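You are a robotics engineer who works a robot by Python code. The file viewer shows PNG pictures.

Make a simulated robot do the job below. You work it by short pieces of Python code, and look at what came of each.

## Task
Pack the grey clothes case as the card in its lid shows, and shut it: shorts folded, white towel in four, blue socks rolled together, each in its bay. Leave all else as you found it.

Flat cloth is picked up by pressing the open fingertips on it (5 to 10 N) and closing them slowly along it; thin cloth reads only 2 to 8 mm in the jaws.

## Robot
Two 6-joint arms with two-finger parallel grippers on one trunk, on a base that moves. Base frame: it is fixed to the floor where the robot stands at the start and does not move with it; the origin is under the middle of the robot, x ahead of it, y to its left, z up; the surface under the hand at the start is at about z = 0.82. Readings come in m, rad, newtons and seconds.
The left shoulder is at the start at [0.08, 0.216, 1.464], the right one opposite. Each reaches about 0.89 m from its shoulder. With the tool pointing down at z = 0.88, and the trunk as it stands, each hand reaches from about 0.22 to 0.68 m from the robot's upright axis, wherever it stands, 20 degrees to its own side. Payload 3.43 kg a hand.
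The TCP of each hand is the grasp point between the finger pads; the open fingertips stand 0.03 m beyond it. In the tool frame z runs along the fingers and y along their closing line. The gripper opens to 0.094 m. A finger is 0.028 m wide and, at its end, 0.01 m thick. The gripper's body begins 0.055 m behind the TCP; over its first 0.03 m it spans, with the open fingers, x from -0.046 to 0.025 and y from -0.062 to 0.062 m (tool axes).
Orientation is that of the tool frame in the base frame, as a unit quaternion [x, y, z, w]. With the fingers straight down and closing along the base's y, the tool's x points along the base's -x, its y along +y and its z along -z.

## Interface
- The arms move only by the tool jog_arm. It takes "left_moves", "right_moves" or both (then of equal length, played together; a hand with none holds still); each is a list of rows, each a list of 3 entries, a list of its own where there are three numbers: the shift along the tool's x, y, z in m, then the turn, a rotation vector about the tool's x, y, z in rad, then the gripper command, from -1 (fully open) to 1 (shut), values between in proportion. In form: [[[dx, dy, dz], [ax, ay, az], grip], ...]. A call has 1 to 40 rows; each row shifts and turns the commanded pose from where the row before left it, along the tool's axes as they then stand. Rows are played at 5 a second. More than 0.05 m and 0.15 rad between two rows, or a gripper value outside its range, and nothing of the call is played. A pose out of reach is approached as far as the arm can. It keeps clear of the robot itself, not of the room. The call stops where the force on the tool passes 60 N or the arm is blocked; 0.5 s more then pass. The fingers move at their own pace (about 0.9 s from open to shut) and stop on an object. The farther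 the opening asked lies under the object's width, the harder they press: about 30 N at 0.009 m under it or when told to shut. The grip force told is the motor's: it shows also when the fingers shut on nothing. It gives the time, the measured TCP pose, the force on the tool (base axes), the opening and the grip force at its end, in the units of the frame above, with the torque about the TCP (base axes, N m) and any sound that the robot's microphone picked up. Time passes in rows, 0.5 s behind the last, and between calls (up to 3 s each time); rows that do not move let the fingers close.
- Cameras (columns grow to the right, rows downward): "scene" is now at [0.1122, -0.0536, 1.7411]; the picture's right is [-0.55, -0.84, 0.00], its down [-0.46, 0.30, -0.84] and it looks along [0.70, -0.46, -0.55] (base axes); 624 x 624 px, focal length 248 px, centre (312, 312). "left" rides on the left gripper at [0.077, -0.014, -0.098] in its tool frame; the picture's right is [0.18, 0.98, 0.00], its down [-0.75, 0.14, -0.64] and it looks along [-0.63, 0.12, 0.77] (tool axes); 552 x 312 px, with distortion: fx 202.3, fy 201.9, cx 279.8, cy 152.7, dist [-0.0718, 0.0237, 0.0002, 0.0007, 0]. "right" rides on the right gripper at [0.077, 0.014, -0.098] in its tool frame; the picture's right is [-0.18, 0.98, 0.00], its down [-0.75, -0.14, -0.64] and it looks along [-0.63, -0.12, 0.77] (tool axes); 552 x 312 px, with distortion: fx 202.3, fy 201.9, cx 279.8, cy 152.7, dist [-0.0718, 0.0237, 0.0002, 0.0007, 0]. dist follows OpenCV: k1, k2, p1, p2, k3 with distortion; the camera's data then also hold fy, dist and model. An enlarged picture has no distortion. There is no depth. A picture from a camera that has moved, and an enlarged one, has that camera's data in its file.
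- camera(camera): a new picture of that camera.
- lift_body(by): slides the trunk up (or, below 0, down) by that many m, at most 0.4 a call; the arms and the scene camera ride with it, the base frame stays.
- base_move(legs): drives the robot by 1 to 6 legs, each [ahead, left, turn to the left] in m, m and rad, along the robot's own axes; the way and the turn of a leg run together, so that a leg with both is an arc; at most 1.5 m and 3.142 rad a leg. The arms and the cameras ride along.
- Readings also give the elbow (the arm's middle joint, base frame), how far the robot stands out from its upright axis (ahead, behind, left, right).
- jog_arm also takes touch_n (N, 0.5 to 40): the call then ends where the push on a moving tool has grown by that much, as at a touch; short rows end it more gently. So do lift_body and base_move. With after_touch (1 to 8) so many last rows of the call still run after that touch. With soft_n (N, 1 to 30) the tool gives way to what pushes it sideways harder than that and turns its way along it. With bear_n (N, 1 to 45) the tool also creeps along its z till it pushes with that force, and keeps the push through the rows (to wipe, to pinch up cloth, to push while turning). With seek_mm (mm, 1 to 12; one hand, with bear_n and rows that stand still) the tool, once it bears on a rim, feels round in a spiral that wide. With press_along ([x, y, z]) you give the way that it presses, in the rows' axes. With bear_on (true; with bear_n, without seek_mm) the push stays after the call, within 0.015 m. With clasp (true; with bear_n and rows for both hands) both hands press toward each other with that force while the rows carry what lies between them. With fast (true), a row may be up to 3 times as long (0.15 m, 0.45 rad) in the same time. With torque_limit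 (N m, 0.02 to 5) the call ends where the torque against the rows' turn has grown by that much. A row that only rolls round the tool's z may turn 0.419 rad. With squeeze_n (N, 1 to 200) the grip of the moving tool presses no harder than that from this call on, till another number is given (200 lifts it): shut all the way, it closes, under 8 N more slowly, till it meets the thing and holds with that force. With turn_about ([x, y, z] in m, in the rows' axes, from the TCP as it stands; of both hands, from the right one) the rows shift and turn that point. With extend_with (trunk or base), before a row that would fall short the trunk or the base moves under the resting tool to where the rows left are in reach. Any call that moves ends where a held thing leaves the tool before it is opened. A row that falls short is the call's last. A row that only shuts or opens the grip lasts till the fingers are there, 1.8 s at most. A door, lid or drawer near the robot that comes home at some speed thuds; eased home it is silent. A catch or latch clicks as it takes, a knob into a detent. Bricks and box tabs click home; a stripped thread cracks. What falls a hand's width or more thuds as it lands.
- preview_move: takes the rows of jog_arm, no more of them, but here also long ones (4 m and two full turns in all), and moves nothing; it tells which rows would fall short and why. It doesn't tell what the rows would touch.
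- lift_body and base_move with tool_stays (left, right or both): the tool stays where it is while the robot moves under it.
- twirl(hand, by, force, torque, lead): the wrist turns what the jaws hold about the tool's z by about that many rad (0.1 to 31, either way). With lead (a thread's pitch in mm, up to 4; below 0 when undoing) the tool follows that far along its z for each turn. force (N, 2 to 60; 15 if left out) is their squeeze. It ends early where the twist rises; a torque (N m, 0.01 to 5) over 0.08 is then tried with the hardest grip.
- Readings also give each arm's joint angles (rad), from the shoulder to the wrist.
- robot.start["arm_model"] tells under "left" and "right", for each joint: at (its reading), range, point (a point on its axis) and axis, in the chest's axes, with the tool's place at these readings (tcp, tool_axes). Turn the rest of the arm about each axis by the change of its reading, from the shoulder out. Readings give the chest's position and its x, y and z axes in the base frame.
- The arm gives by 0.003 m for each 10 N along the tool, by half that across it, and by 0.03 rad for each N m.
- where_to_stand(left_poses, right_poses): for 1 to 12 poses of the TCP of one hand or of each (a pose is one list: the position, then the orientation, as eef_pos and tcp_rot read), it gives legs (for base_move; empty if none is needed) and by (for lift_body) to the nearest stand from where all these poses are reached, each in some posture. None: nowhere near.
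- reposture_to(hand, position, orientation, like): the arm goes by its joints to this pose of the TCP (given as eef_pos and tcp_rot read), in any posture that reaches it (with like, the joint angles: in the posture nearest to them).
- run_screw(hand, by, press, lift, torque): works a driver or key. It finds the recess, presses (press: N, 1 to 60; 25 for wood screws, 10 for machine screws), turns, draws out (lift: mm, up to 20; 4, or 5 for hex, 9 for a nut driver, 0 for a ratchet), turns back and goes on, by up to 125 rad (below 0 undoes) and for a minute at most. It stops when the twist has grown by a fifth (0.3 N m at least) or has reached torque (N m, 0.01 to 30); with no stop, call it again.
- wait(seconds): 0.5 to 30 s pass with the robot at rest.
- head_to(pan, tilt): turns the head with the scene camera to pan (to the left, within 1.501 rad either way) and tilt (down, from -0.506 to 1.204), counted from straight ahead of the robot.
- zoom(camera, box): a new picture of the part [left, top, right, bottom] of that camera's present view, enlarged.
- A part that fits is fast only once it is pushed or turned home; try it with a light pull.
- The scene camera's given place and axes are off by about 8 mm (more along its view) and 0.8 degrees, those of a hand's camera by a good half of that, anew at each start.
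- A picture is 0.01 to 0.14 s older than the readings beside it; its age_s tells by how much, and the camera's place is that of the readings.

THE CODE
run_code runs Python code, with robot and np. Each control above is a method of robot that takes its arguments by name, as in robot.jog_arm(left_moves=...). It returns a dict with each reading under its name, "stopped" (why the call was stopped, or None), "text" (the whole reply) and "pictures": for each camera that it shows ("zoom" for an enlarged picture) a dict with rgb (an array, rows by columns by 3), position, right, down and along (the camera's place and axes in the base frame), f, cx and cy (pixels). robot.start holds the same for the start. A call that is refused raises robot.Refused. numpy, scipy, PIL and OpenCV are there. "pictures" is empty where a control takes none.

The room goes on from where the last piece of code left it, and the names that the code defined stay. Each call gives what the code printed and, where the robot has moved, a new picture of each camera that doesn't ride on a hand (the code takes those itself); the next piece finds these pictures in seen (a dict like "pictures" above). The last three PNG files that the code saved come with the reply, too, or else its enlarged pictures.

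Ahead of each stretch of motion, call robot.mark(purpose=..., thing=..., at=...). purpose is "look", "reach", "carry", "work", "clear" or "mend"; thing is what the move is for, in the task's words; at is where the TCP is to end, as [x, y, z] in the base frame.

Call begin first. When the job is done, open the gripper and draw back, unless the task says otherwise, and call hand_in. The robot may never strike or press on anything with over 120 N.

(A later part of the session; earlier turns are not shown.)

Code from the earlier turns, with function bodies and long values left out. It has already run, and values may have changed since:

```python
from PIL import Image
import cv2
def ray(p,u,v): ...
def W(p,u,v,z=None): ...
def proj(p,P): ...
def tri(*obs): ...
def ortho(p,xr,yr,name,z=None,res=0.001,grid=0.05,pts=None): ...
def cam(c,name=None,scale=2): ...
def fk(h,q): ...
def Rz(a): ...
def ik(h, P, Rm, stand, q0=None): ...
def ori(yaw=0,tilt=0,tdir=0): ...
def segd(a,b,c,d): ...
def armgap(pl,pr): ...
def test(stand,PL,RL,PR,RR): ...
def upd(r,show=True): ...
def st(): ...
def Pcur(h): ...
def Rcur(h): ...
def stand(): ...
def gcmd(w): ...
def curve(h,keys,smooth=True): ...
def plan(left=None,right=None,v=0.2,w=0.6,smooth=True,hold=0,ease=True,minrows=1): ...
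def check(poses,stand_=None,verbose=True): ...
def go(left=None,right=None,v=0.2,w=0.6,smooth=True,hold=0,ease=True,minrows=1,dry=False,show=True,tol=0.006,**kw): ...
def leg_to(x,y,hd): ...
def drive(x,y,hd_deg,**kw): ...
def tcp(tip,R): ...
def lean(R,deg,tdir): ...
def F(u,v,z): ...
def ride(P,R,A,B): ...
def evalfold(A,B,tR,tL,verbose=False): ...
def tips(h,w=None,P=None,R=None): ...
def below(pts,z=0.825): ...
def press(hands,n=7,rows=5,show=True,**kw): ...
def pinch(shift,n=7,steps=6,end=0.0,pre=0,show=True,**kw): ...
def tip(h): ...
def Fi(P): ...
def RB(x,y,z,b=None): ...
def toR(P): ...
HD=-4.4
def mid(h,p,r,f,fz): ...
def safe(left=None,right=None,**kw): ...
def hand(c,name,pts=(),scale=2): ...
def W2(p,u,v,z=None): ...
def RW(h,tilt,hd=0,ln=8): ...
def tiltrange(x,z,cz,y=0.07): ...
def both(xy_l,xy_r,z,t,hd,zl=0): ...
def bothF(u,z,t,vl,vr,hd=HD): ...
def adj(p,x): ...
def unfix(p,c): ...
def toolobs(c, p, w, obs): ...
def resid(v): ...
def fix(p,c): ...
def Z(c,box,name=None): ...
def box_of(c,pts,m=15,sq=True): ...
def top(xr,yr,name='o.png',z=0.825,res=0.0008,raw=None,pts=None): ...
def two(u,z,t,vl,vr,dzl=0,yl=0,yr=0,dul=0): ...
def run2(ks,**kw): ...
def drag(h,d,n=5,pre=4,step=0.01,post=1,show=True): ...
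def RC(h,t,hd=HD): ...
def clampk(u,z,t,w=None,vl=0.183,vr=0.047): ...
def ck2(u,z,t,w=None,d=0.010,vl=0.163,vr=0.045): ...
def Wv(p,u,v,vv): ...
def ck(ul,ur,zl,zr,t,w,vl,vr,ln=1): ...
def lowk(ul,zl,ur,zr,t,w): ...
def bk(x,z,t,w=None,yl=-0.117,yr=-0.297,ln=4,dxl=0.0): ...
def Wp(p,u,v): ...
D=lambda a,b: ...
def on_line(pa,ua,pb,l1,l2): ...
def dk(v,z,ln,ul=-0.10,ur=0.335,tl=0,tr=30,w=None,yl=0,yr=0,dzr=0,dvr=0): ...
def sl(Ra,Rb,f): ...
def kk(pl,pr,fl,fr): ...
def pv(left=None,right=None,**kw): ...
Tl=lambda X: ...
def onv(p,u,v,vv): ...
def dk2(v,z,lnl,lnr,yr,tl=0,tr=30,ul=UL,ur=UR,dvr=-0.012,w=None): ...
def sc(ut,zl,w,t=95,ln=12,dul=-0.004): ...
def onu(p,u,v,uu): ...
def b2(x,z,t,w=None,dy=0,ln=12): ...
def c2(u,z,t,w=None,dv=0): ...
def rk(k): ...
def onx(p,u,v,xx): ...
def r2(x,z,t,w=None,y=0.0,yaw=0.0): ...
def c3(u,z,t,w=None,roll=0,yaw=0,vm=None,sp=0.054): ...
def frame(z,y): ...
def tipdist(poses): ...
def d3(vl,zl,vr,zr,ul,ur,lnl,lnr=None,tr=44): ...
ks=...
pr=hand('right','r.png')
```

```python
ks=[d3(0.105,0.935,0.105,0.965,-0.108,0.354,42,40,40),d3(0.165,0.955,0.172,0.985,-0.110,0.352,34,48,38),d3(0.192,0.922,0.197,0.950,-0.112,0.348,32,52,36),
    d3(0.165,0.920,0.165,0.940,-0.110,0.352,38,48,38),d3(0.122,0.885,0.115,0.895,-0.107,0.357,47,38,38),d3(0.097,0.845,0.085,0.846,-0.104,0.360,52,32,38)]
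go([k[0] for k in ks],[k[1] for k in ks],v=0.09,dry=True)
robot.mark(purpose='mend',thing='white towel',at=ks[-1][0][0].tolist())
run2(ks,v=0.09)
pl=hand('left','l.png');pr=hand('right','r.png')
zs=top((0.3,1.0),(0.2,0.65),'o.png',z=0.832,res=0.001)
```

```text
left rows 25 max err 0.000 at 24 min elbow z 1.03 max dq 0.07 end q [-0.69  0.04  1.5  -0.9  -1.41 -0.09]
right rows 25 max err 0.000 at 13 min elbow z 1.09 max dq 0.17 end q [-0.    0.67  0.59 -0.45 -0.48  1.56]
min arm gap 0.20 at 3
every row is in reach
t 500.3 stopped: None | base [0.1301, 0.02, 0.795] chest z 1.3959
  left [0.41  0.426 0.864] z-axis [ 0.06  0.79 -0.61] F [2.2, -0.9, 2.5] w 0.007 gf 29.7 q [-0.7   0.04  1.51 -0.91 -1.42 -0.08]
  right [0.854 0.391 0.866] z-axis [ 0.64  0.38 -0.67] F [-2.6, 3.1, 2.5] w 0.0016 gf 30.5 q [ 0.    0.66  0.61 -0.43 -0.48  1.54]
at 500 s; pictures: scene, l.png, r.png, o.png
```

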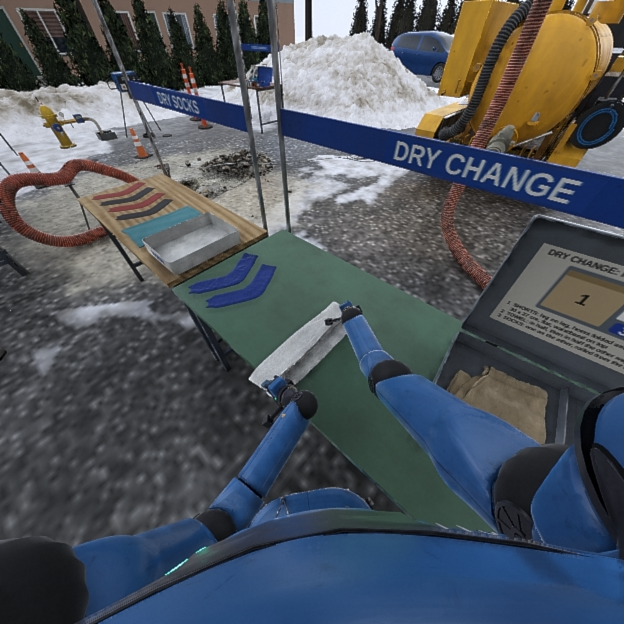

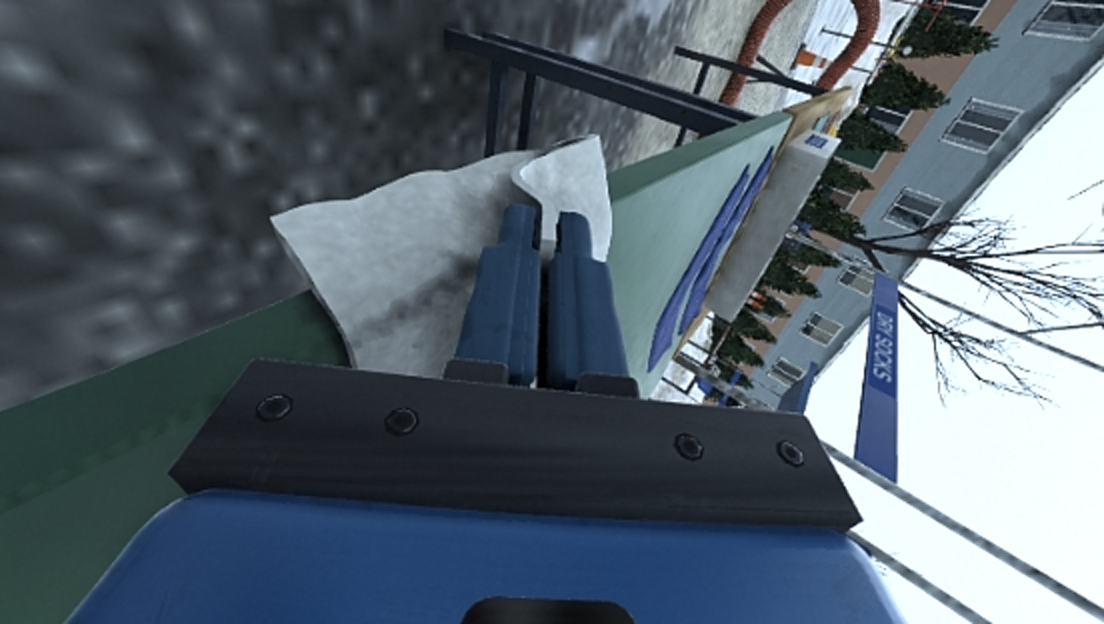

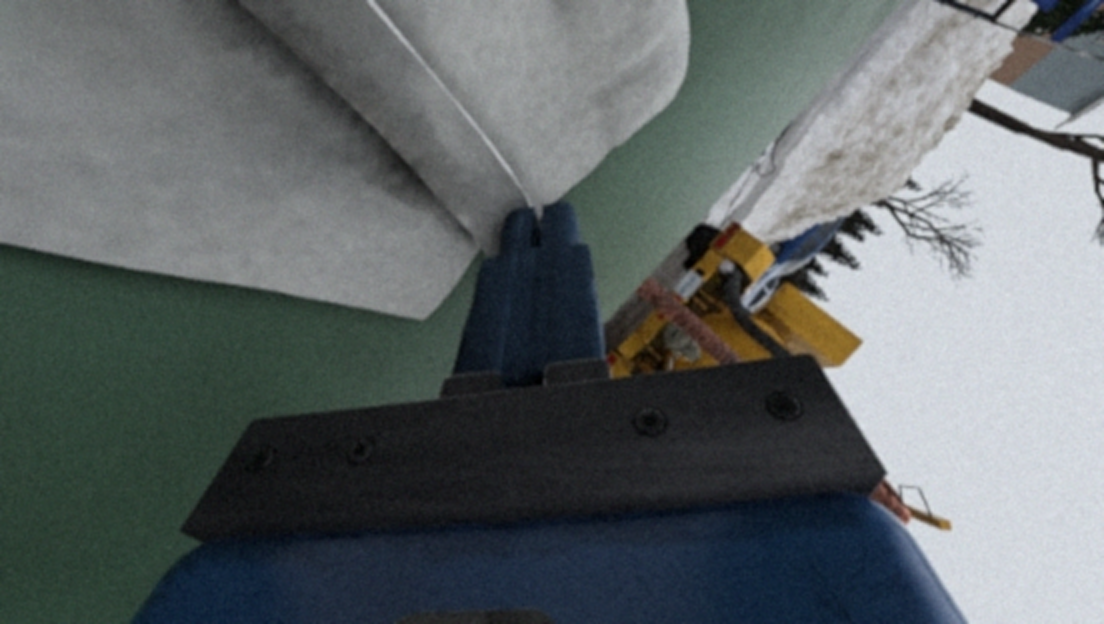

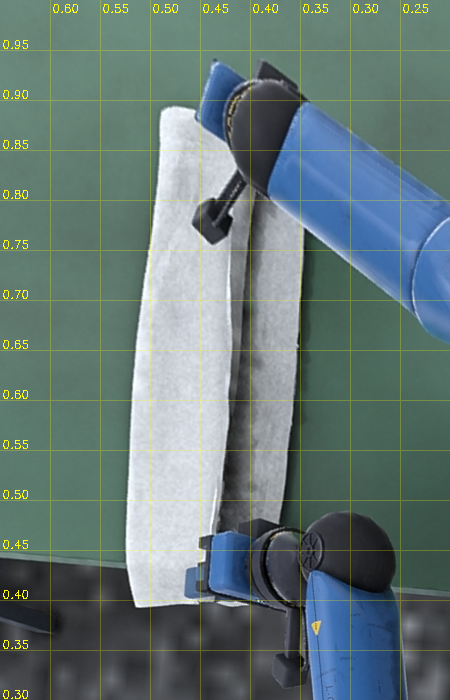

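```python
def wv(k,w): return tuple((a,b,w) for a,b,_ in k)
ks=[d3(0.088,0.868,0.076,0.872,-0.104,0.360,52,32,38),d3(0.079,0.848,0.070,0.848,-0.104,0.359,52,32,38)]
robot.mark(purpose='work',thing='white towel',at=ks[-1][0][0].tolist())
run2(ks,v=0.06,show=False)
kl,kr=ks[-1]
safe([(kl[0],kl[1],0.022)],[(kr[0],kr[1],0.016)],hold=2,show=False)
k2=d3(0.03,0.878,0.02,0.865,-0.104,0.359,52,32,38);k3=d3(0.0,0.96,-0.03,0.97,-0.06,0.30,40,25,38)
robot.mark(purpose='clear',thing='white towel',at=k3[0][0].tolist())
run2([wv(k2,0.024),wv(k3,0.05)],v=0.12)
zs=top((0.3,1.0),(0.2,0.65),'o.png',z=0.832,res=0.001,raw='zs.png');pr=hand('right','r.png')
```

```text
t 506.2 stopped: None | base [0.1302, 0.02, 0.795] chest z 1.3959
  left [0.447 0.33  0.983] z-axis [ 0.05  0.64 -0.76] F [-2.8, 0.0, 0.0] w 0.0509 gf 0.1 q [-0.87  0.18  1.81 -0.74 -1.88 -0.28]
  right [0.786 0.283 0.992] z-axis [ 0.64  0.29 -0.71] F [0.6, 2.5, -1.0] w 0.0506 gf 0.0 q [ 0.04  0.24  1.71 -0.25 -1.22  1.16]
at 506 s; pictures: scene, zs.png, o.png, r.png
```

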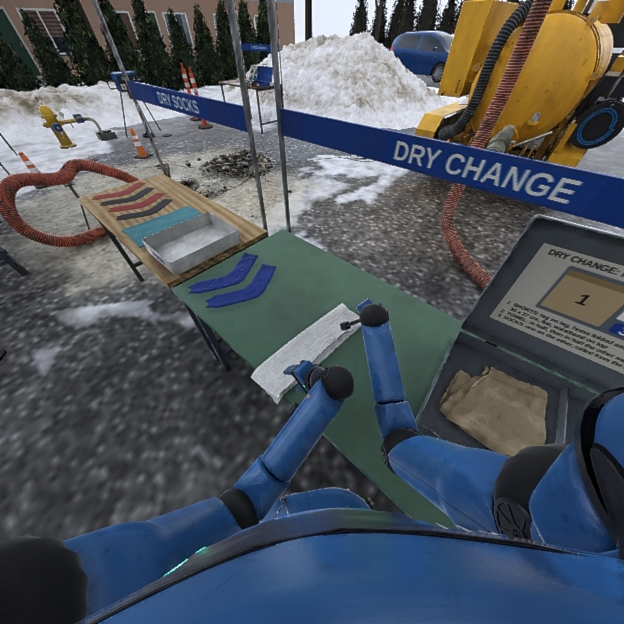

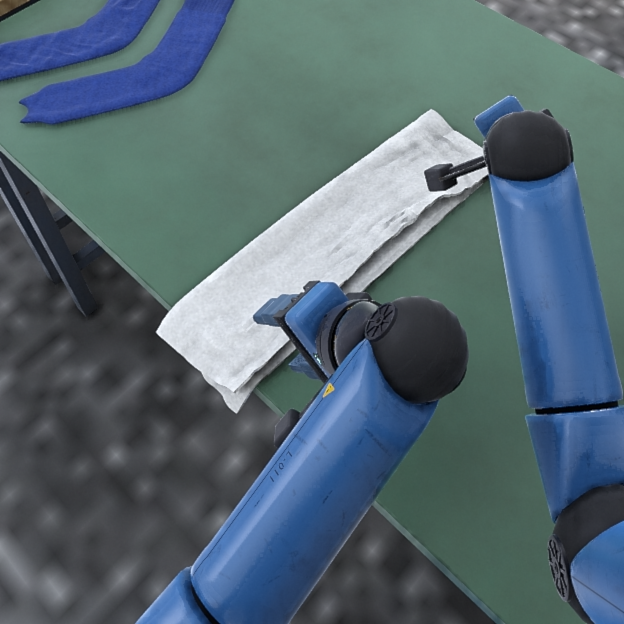

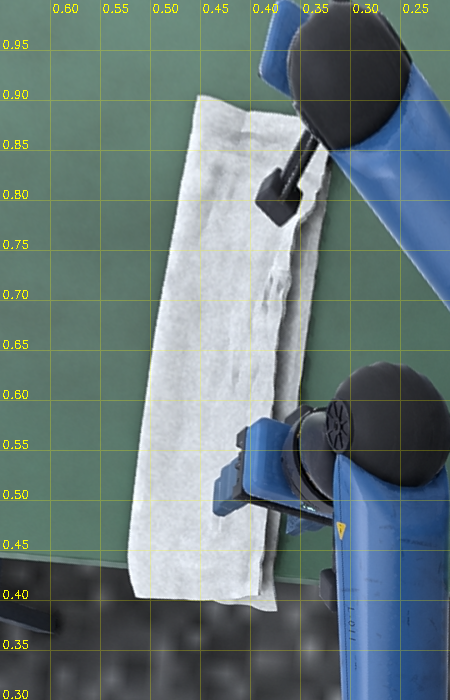

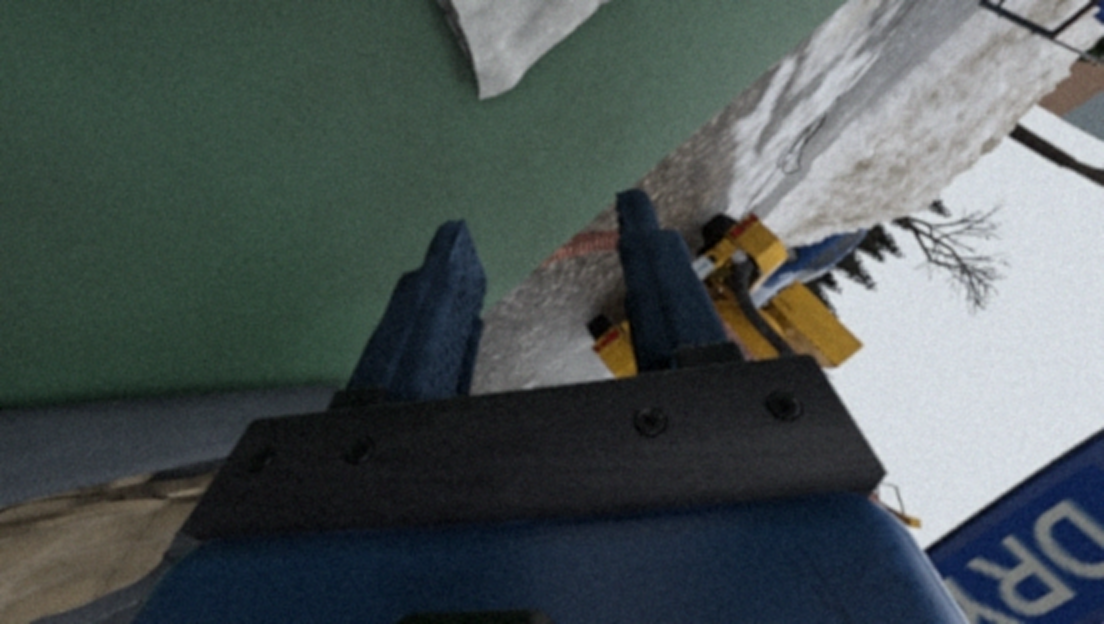

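```python
hd=np.degrees(stand()[2]);aL=RW('left',60,hd,12);aR=RW('right',60,hd,12)
kL=[(tcp(RB(0.44,0.10,0.95),aL),aL,0.06)];kR=[(tcp(RB(0.44,-0.10,0.95),aR),aR,0.06)]
robot.mark(purpose='reach',thing='white towel',at=F(-0.13,0.15,0.82).tolist())
safe(kL,kR,v=0.18,w=0.8)
b=F(-0.61,0.10,0);drive(b[0],b[1],HD)
zs=Z('scene',[255,345,335,415],'zs.png');pl=hand('left','l.png');pr=hand('right','r.png')
```

```text
t 510.7 stopped: None | base [0.1302, 0.02, 0.795] chest z 1.3959
  left [0.345 0.391 0.965] z-axis [ 0.74  0.46 -0.49] F [-2.7, -1.7, -0.1] w 0.0602 gf 0.1 q [-0.39 -0.52  2.21 -0.21 -0.65 -1.21]
  right [0.496 0.243 0.965] z-axis [ 0.45  0.75 -0.49] F [3.5, 3.0, -1.5] w 0.0595 gf 0.0 q [-0.4  -0.51  2.21 -0.23 -0.66 -1.19]
t 514.7 stopped: None | base [-0.0988, 0.496, -0.078] chest z 1.3959
  left [0.324 0.573 0.965] z-axis [ 0.83 -0.27 -0.49] F [-0.9, 1.8, -0.1] w 0.0602 gf 0.1 q [-0.39 -0.52  2.21 -0.21 -0.65 -1.2 ]
  right [0.309 0.363 0.965] z-axis [ 0.86  0.14 -0.49] F [1.3, 1.3, -1.2] w 0.0595 gf 0.1 q [-0.4  -0.51  2.21 -0.24 -0.66 -1.18]
at 515 s; pictures: scene, zs.png, l.png, r.png
```

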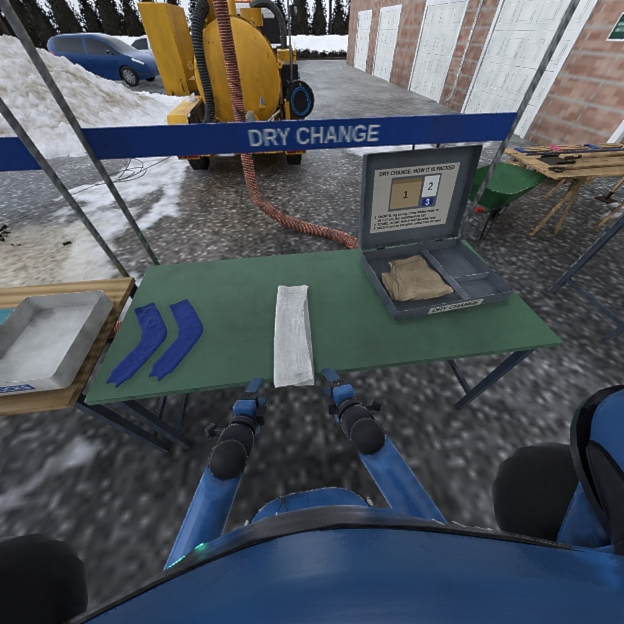

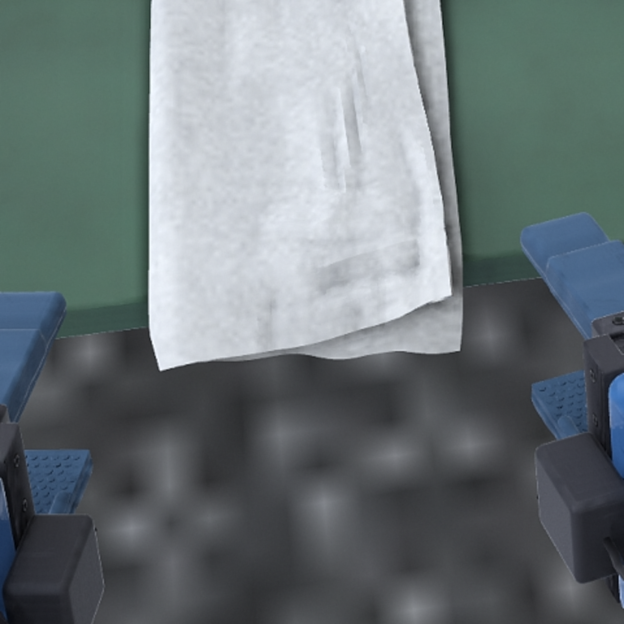

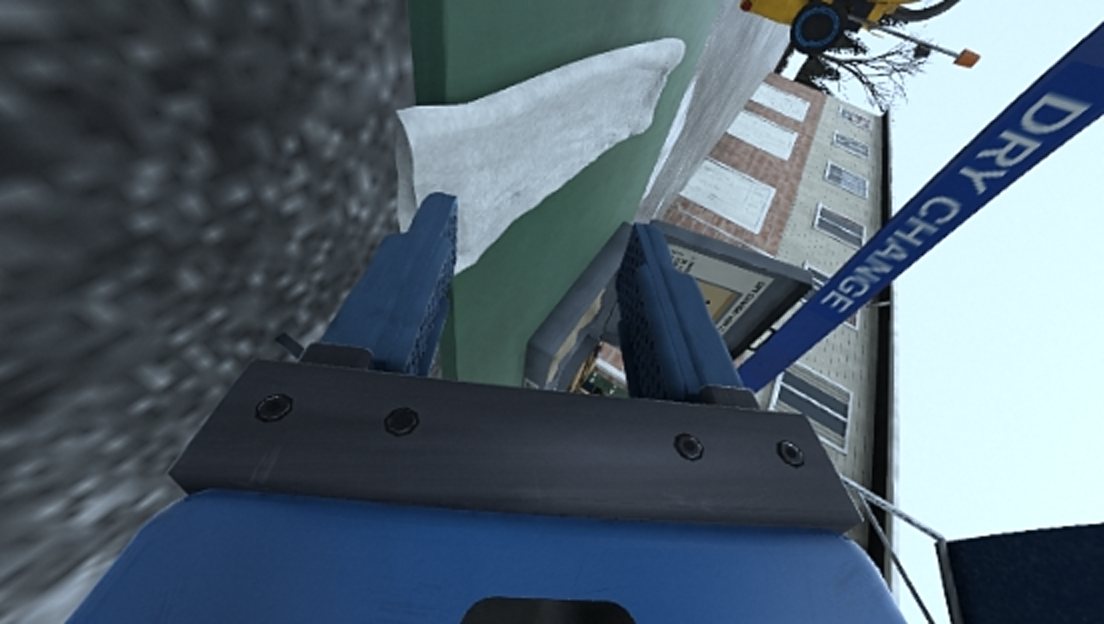

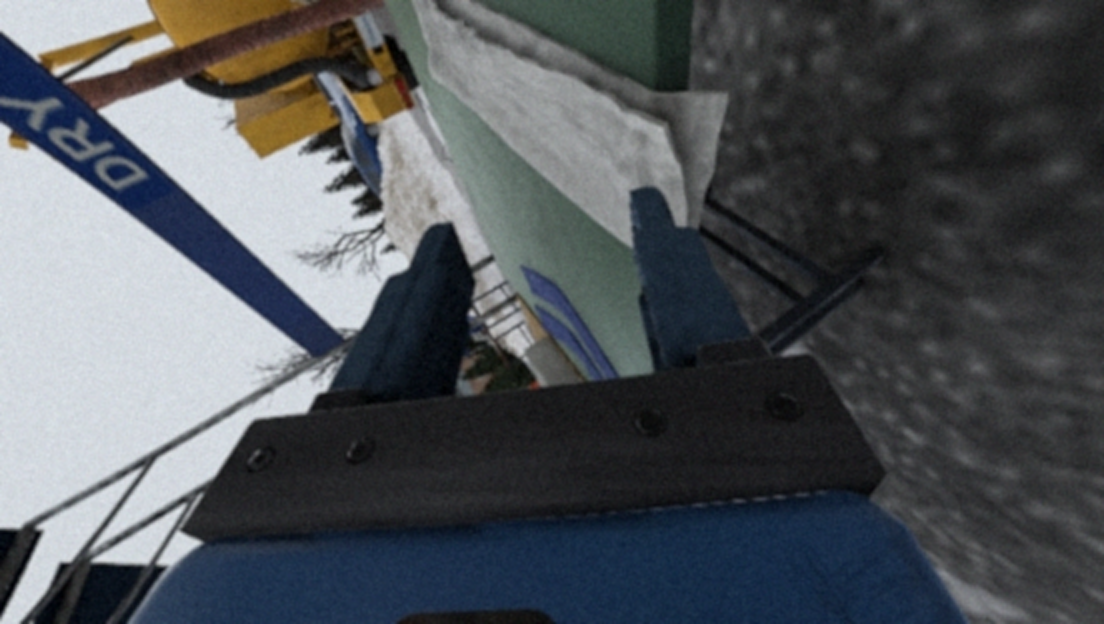

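```python
for nm,a,b_ in[('fold',(zs,160,370),(pl,398/2,111/2)),('top corner',(zs,451,294),(pr,668/2,123/2)),('low corner',(zs,461,350),(pr,727/2,94/2))]:
    X,e=tri(a,b_);print(nm,Fi(X).round(3),np.round(e,4))
def topF(ur,vr,name='o.png',z=0.83,res=0.0008,p=None):
    if p is None: p=Z('scene',box_of('scene',[F(u,v,z) for u in ur for v in vr],3))
    us=np.arange(ur[1],ur[0],-res);vs=np.arange(vr[1],vr[0],-res);U,V=np.meshgrid(us,vs,indexing='ij')
    P_=F(0,0,z)+U[...,None]*(F(1,0,0)-F(0,0,0))+V[...,None]*(F(0,1,0)-F(0,0,0))
    uv=proj(p,P_).astype(np.float32);im=cv2.remap(p['rgb'],uv[...,0]-0.5,uv[...,1]-0.5,cv2.INTER_CUBIC);ov=im.copy()
    gu=np.arange(np.ceil(ur[0]/0.05)*0.05,ur[1],0.05);gv=np.arange(np.ceil(vr[0]/0.05)*0.05,vr[1],0.05)
    for x in gu: i=int(round((ur[1]-x)/res));cv2.line(ov,(0,i),(im.shape[1],i),(255,255,0),1)
    for y in gv: j=int(round((vr[1]-y)/res));cv2.line(ov,(j,0),(j,im.shape[0]),(255,255,0),1)
    im=cv2.addWeighted(ov,0.3,im,0.7,0)
    for x in gu: cv2.putText(im,'%.2f'%x,(2,int(round((ur[1]-x)/res))-2),0,0.38,(255,255,0),1)
    for y in gv: cv2.putText(im,'%.2f'%y,(int(round((vr[1]-y)/res))+2,12),0,0.38,(255,255,0),1)
    Image.fromarray(im).save(name);return p
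_=topF((-0.17,0.45),(-0.08,0.28))
```

```text
fold [-0.109  0.176  0.805] [0. 0.]
top corner [-0.106  0.042  0.832] [0.001 0.001]
low corner [-0.113  0.038  0.792] [0. 0.]
at 515 s; pictures: o.png
```

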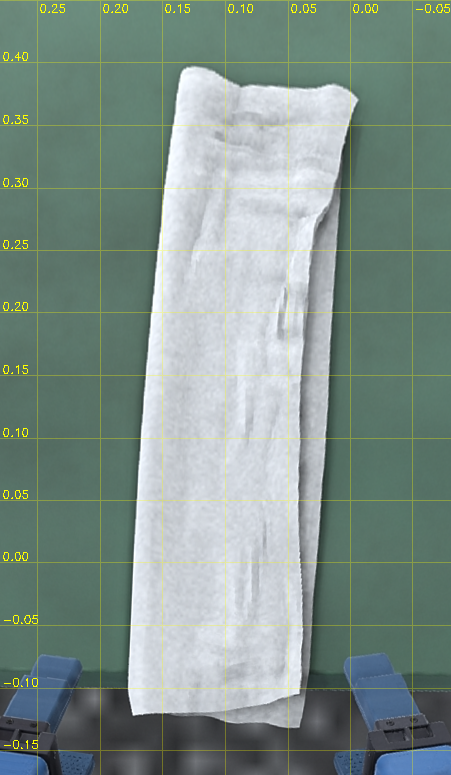

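```python
print('edge',[Fi(W(zs,*uv,0.82)).round(3) for uv in[(110,301),(495,259)]],Fi(W2(pl,443,40,0.82)).round(3),Fi(W2(pr,657,40,0.82)).round(3))
VL,VR=0.160,0.056
ks=[sc(-0.165,0.795,0.075,t=82,dul=0),sc(-0.135,0.777,0.075,t=90,dul=0),sc(-0.088,0.777,0.075,t=92,dul=0),sc(-0.087,0.795,0.066,t=92,dul=0),sc(-0.087,0.814,0.036,t=90,dul=0)]
go([k[0] for k in ks],[k[1] for k in ks],v=0.08,w=0.3,dry=True)
```

```text
edge [array([-0.08 ,  0.196,  0.82 ]), array([-0.085,  0.018,  0.82 ])] [-0.083  0.216  0.82 ] [-0.083  0.005  0.82 ]
left rows 19 max err 0.000 at 1 min elbow z 1.03 max dq 0.28 end q [-0.47 -0.11  1.12 -2.68 -0.61  1.18]
right rows 19 max err 0.000 at 1 min elbow z 1.03 max dq 0.24 end q [-0.5  -0.1   1.11 -2.64 -0.62  1.15]
min arm gap 0.12 at 11
every row is in reach
at 515 s; pictures: scene
```

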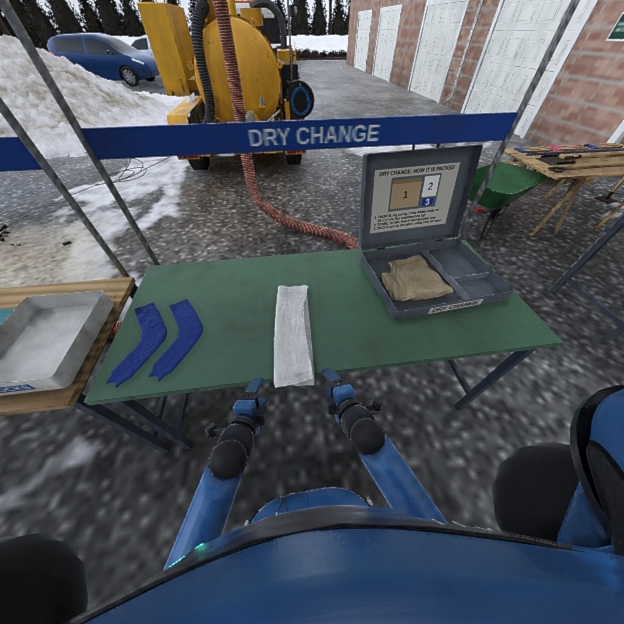

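```python
ks=[sc(-0.165,0.795,0.075,t=82,dul=0),sc(-0.135,0.777,0.075,t=90,dul=0),sc(-0.090,0.777,0.075,t=92,dul=0),sc(-0.091,0.795,0.066,t=92,dul=0.001),sc(-0.091,0.814,0.036,t=90,dul=0.001)]
robot.mark(purpose='reach',thing='white towel',at=ks[-1][0][0].tolist())
run2(ks,v=0.08,w=0.3)
za=Z('left',[200,40,360,170],'zl.png');zr=Z('right',[200,40,360,170],'zr.png');zs=Z('scene',[255,345,335,415],'zs.png')
```

```text
t 518.7 stopped: None | base [-0.0987, 0.4964, -0.078] chest z 1.3959
  left [0.402 0.521 0.832] z-axis [ 0.96 -0.28 -0.  ] F [-2.5, 0.3, -2.0] w 0.0365 gf 0.0 q [-0.49 -0.12  1.14 -2.64 -0.61  1.15]
  right [0.392 0.405 0.832] z-axis [0.99 0.14 0.  ] F [3.4, 1.9, -1.9] w 0.0365 gf 0.1 q [-0.49 -0.12  1.13 -2.65 -0.62  1.16]
at 519 s; pictures: scene, zl.png, zr.png, zs.png
```

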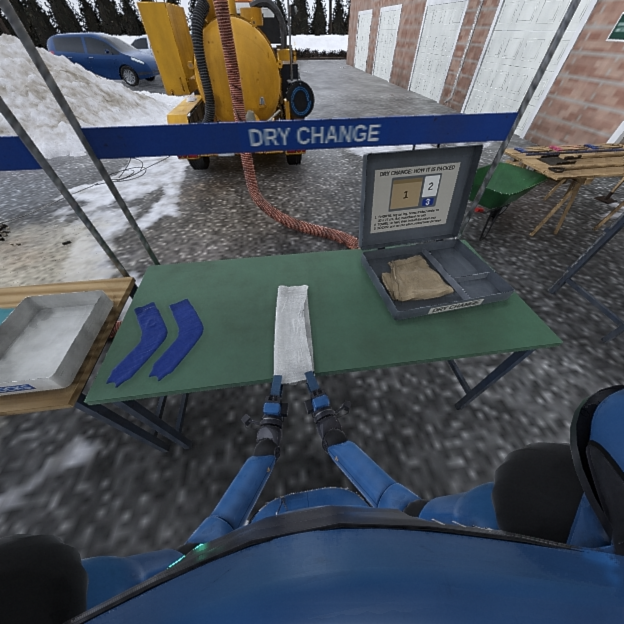

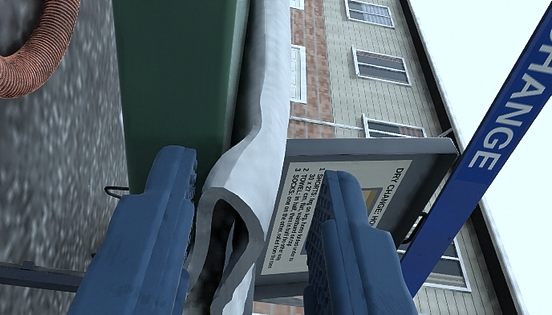

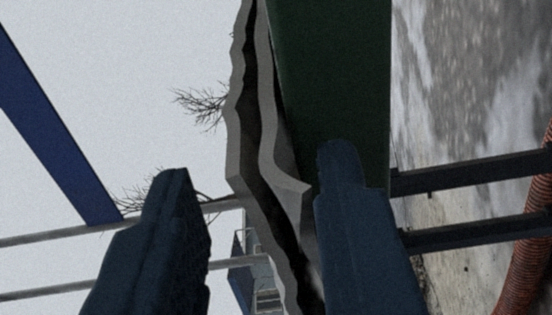

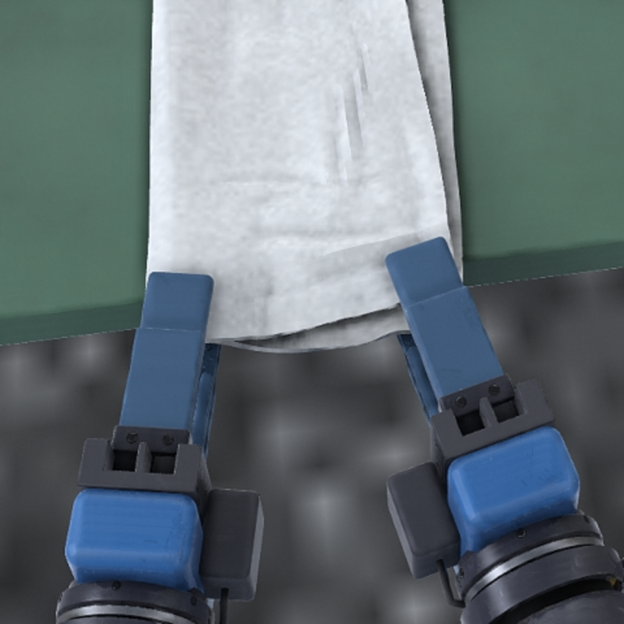

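```python
kl=sc(-0.091,0.821,0.0,t=90,dul=0.001)[0];kr=sc(-0.091,0.810,0.04,t=90)[1]
safe([kl],[kr],v=0.05,hold=3,minrows=3,show=False)
kl=sc(-0.108,0.822,0.0,t=90,dul=0.001)[0]
safe([kl],None,v=0.04,minrows=3)
za=Z('left',[200,40,360,170],'zl.png');zr=Z('right',[200,40,360,170],'zr.png');zs=Z('scene',[255,345,335,415],'zs.png')
```

```text
t 521.7 stopped: None | base [-0.0988, 0.4964, -0.078] chest z 1.3959
  left [0.385 0.522 0.821] z-axis [ 0.96 -0.28 -0.  ] F [-2.9, 3.6, 1.7] w 0.0051 gf 30.2 q [-0.52 -0.13  1.1  -2.62 -0.67  1.15]
  right [0.393 0.403 0.83 ] z-axis [0.99 0.13 0.  ] F [3.9, 1.2, -1.6] w 0.0394 gf 0.1 q [-0.49 -0.12  1.12 -2.64 -0.63  1.16]
at 522 s; pictures: scene, zl.png, zr.png, zs.png
```

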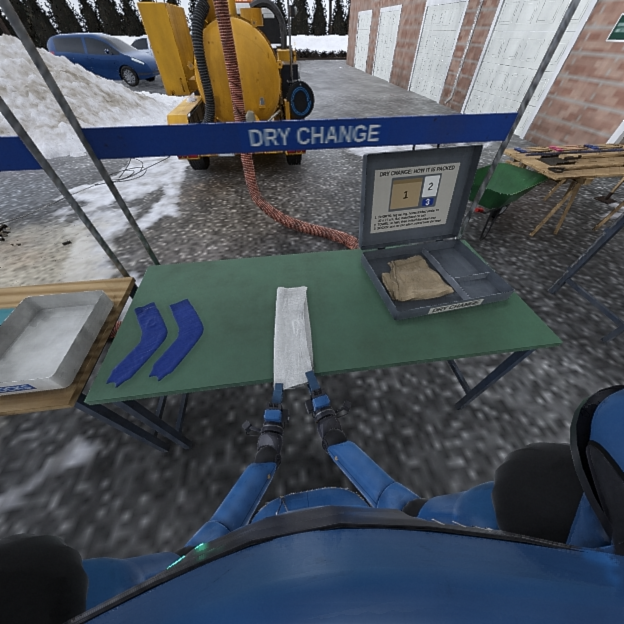

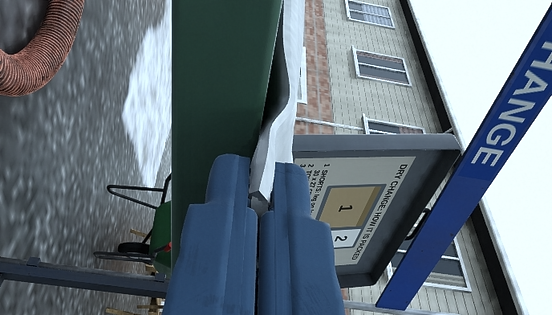

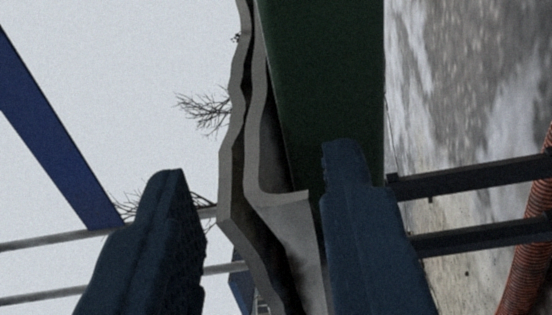

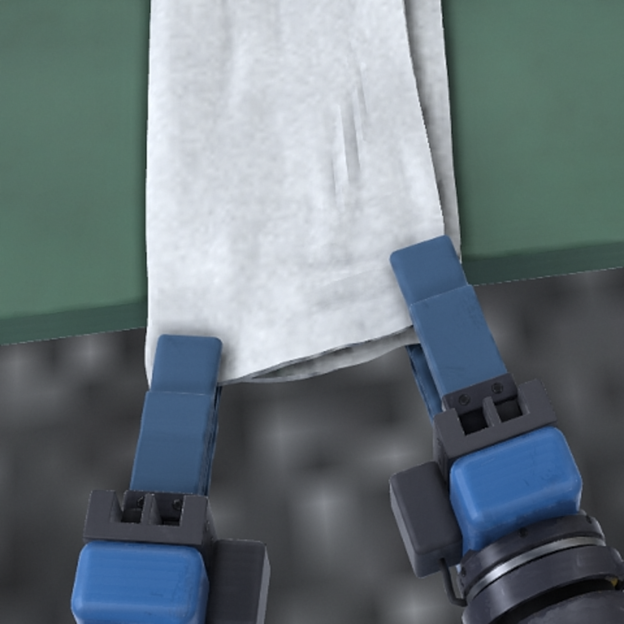

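```python
kr=sc(-0.092,0.824,0.0,t=90)[1]
safe(None,[kr],v=0.05,hold=3,minrows=3,squeeze_n=200)
print(Fi(tip('left')),Fi(tip('right')))
zr=Z('right',[200,40,360,170],'zr.png')
def c4(u,z,t,w=None,dul=-0.015,dzl=0.0,dv=0.0): return ck(u+dul,u,z+dzl,z,t,w,VL+dv,VR+dv,12)
ks=[c4(-0.105,0.87,82,dul=-0.012),c4(-0.125,0.97,68,dul=-0.004),c4(-0.135,1.06,62,dul=0.0)]
go([k[0] for k in ks],[k[1] for k in ks],v=0.08,w=0.25,dry=True)
```

```text
t 522.9 stopped: None | base [-0.0988, 0.4964, -0.078] chest z 1.3959
  left [0.385 0.522 0.821] z-axis [ 0.96 -0.28 -0.  ] F [-3.0, 3.7, 1.7] w 0.0051 gf 29.7 q [-0.52 -0.13  1.1  -2.62 -0.67  1.15]
  right [0.391 0.404 0.824] z-axis [ 0.99  0.13 -0.  ] F [1.3, 1.6, 1.4] w 0.0054 gf 29.9 q [-0.49 -0.11  1.09 -2.65 -0.65  1.16]
[-0.107  0.161  0.821] [-0.091  0.055  0.824]
left rows 18 max err 0.000 at 1 min elbow z 1.03 max dq 0.31 end q [-0.51 -0.28  2.39 -0.28 -1.05 -1.19]
right rows 18 max err 0.000 at 18 min elbow z 1.03 max dq 0.31 end q [-0.54 -0.27  2.38 -0.31 -1.06 -1.16]
min arm gap 0.12 at 18
every row is in reach
at 523 s; pictures: scene, zr.png
```

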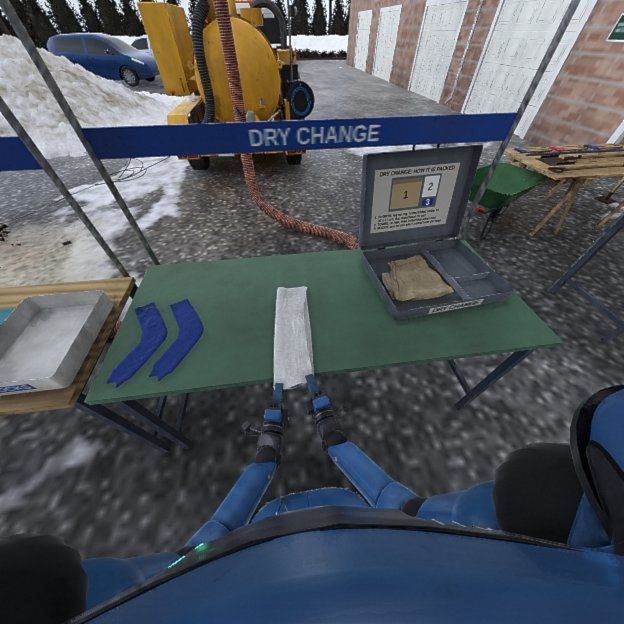

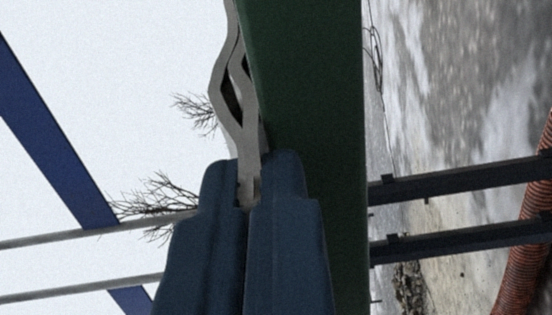

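```python
ks=[c4(-0.108,0.865,83,dul=-0.008),c4(-0.128,0.96,70,dul=-0.002),c4(-0.138,1.03,64,dul=0.0)]
robot.mark(purpose='work',thing='white towel',at=ks[-1][0][0].tolist())
run2(ks,v=0.08,w=0.25)
pl=hand('left','l.png');pr=hand('right','r.png');zs=topF((-0.17,0.35),(-0.08,0.28))
```

```text
t 526.6 stopped: None | base [-0.0988, 0.4964, -0.078] chest z 1.3959
  left [0.356 0.522 1.043] z-axis [ 0.86 -0.28 -0.43] F [-2.3, 0.8, -0.2] w 0.0051 gf 29.6 q [-0.55 -0.34  2.31 -0.36 -0.9  -1.11]
  right [0.347 0.408 1.043] z-axis [ 0.89  0.14 -0.42] F [2.4, 0.0, -3.1] w 0.0054 gf 29.8 q [-0.54 -0.34  2.31 -0.36 -0.88 -1.1 ]
at 527 s; pictures: scene, l.png, r.png, o.png
```

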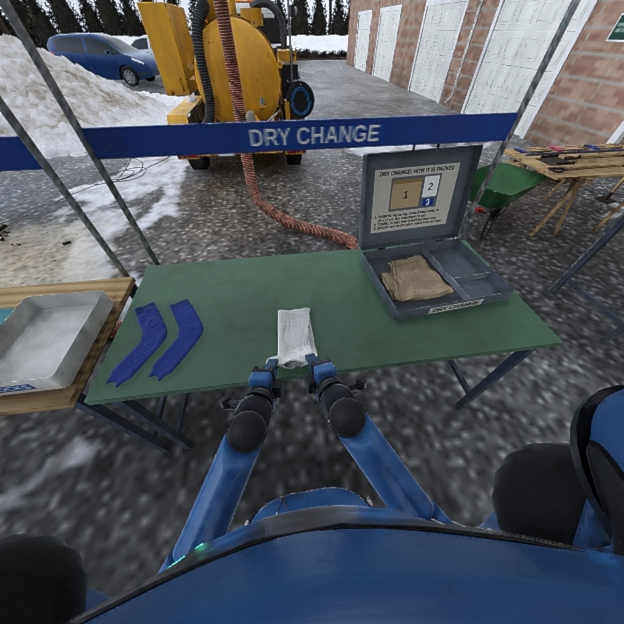

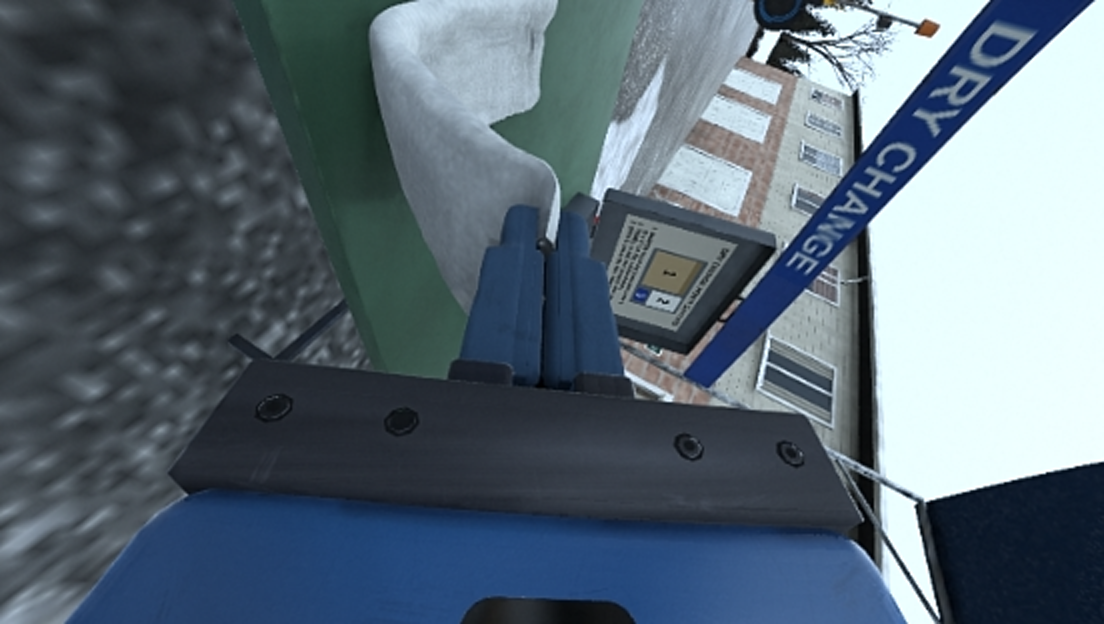

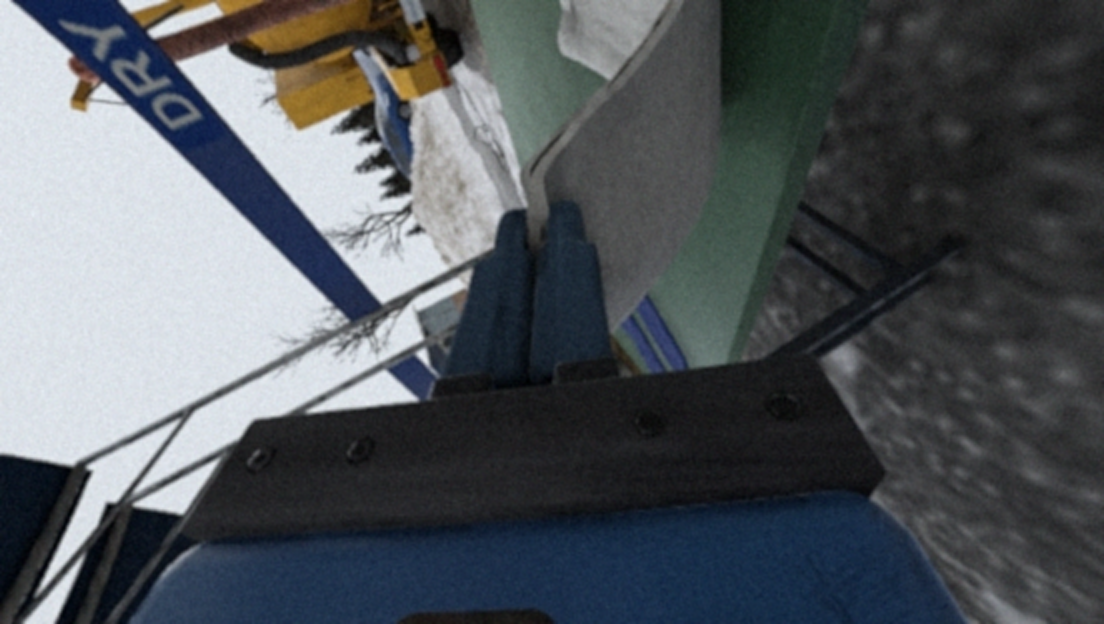

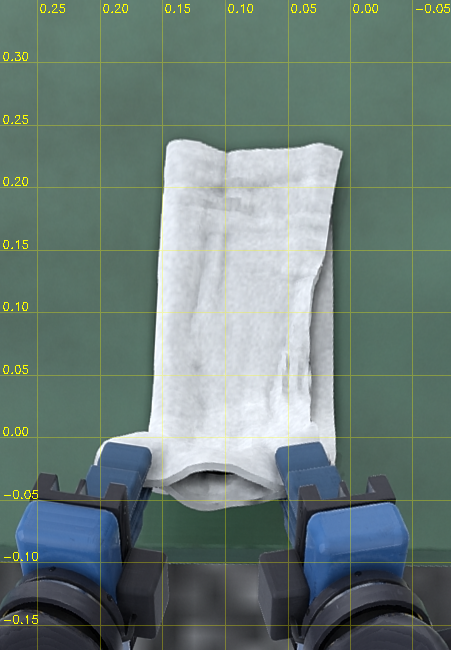

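```python
upd(robot.lift_body(by=0.092),True)
pl=hand('left','l.png');zs=topF((-0.17,0.35),(-0.08,0.28))
```

```text
t 528.8 stopped: None | base [-0.0988, 0.4964, -0.078] chest z 1.4878
  left [0.356 0.522 1.134] z-axis [ 0.86 -0.28 -0.43] F [-0.7, 1.6, 0.0] w 0.0051 gf 29.7 q [-0.55 -0.34  2.31 -0.36 -0.9  -1.11]
  right [0.346 0.408 1.133] z-axis [ 0.89  0.14 -0.42] F [4.2, 2.6, -2.4] w 0.0054 gf 30.2 q [-0.55 -0.35  2.3  -0.37 -0.88 -1.09]
at 529 s; pictures: scene, l.png, o.png
```

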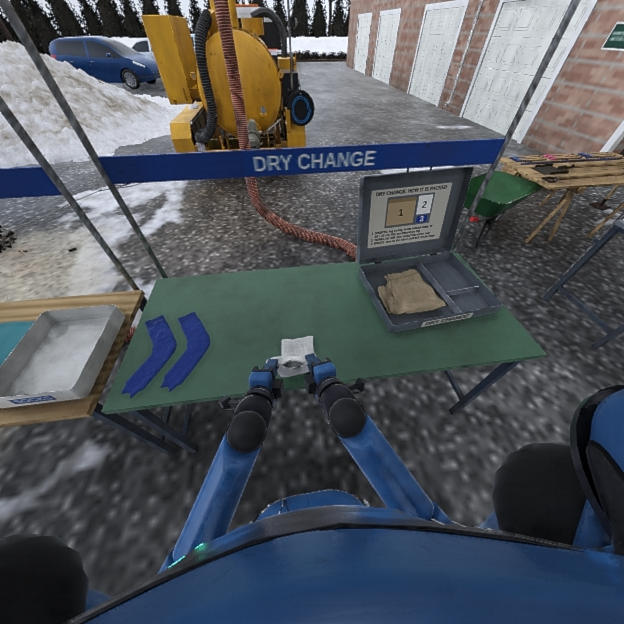

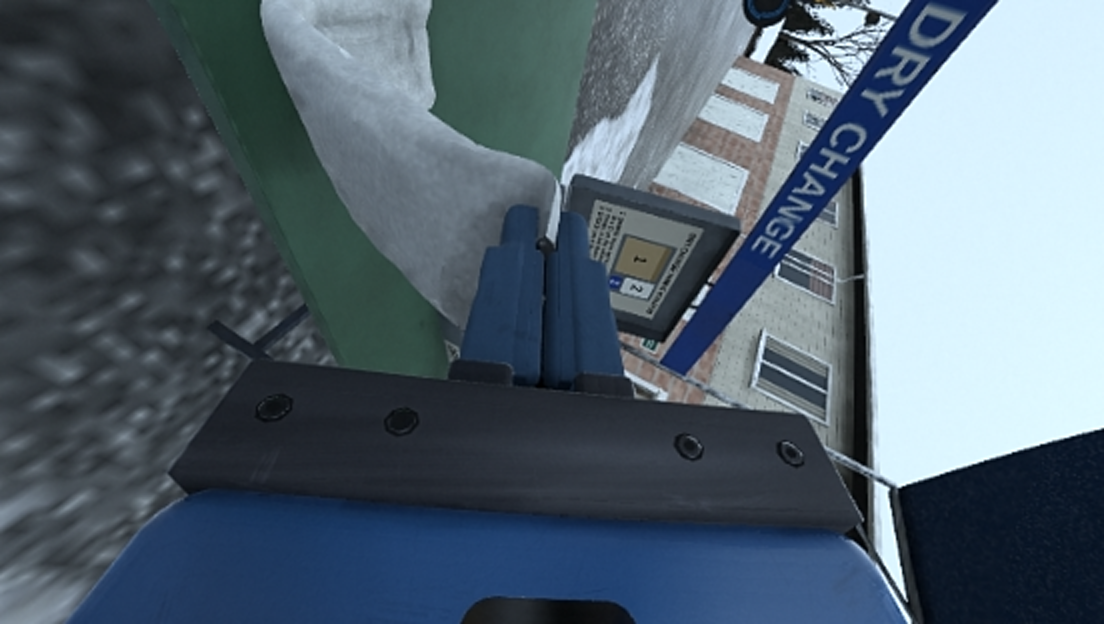

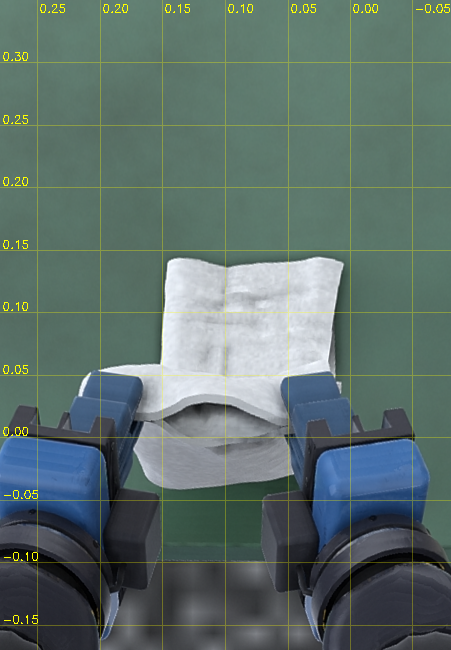

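```python
upd(robot.lift_body(by=0.016),False)
upd(robot.lift_body(by=-0.092),True)
pl=hand('left','l.png');pr=hand('right','r.png');zs=topF((-0.17,0.35),(-0.08,0.28))
```

```text
t 531.9 stopped: None | base [-0.0987, 0.4964, -0.078] chest z 1.4121
  left [0.356 0.522 1.059] z-axis [ 0.86 -0.28 -0.43] F [-3.1, 1.5, 0.9] w 0.0051 gf 30.4 q [-0.55 -0.34  2.31 -0.36 -0.9  -1.11]
  right [0.347 0.408 1.059] z-axis [ 0.89  0.14 -0.42] F [3.4, 2.1, -0.9] w 0.0054 gf 29.8 q [-0.55 -0.34  2.31 -0.36 -0.88 -1.1 ]
at 532 s; pictures: scene, l.png, r.png, o.png
```

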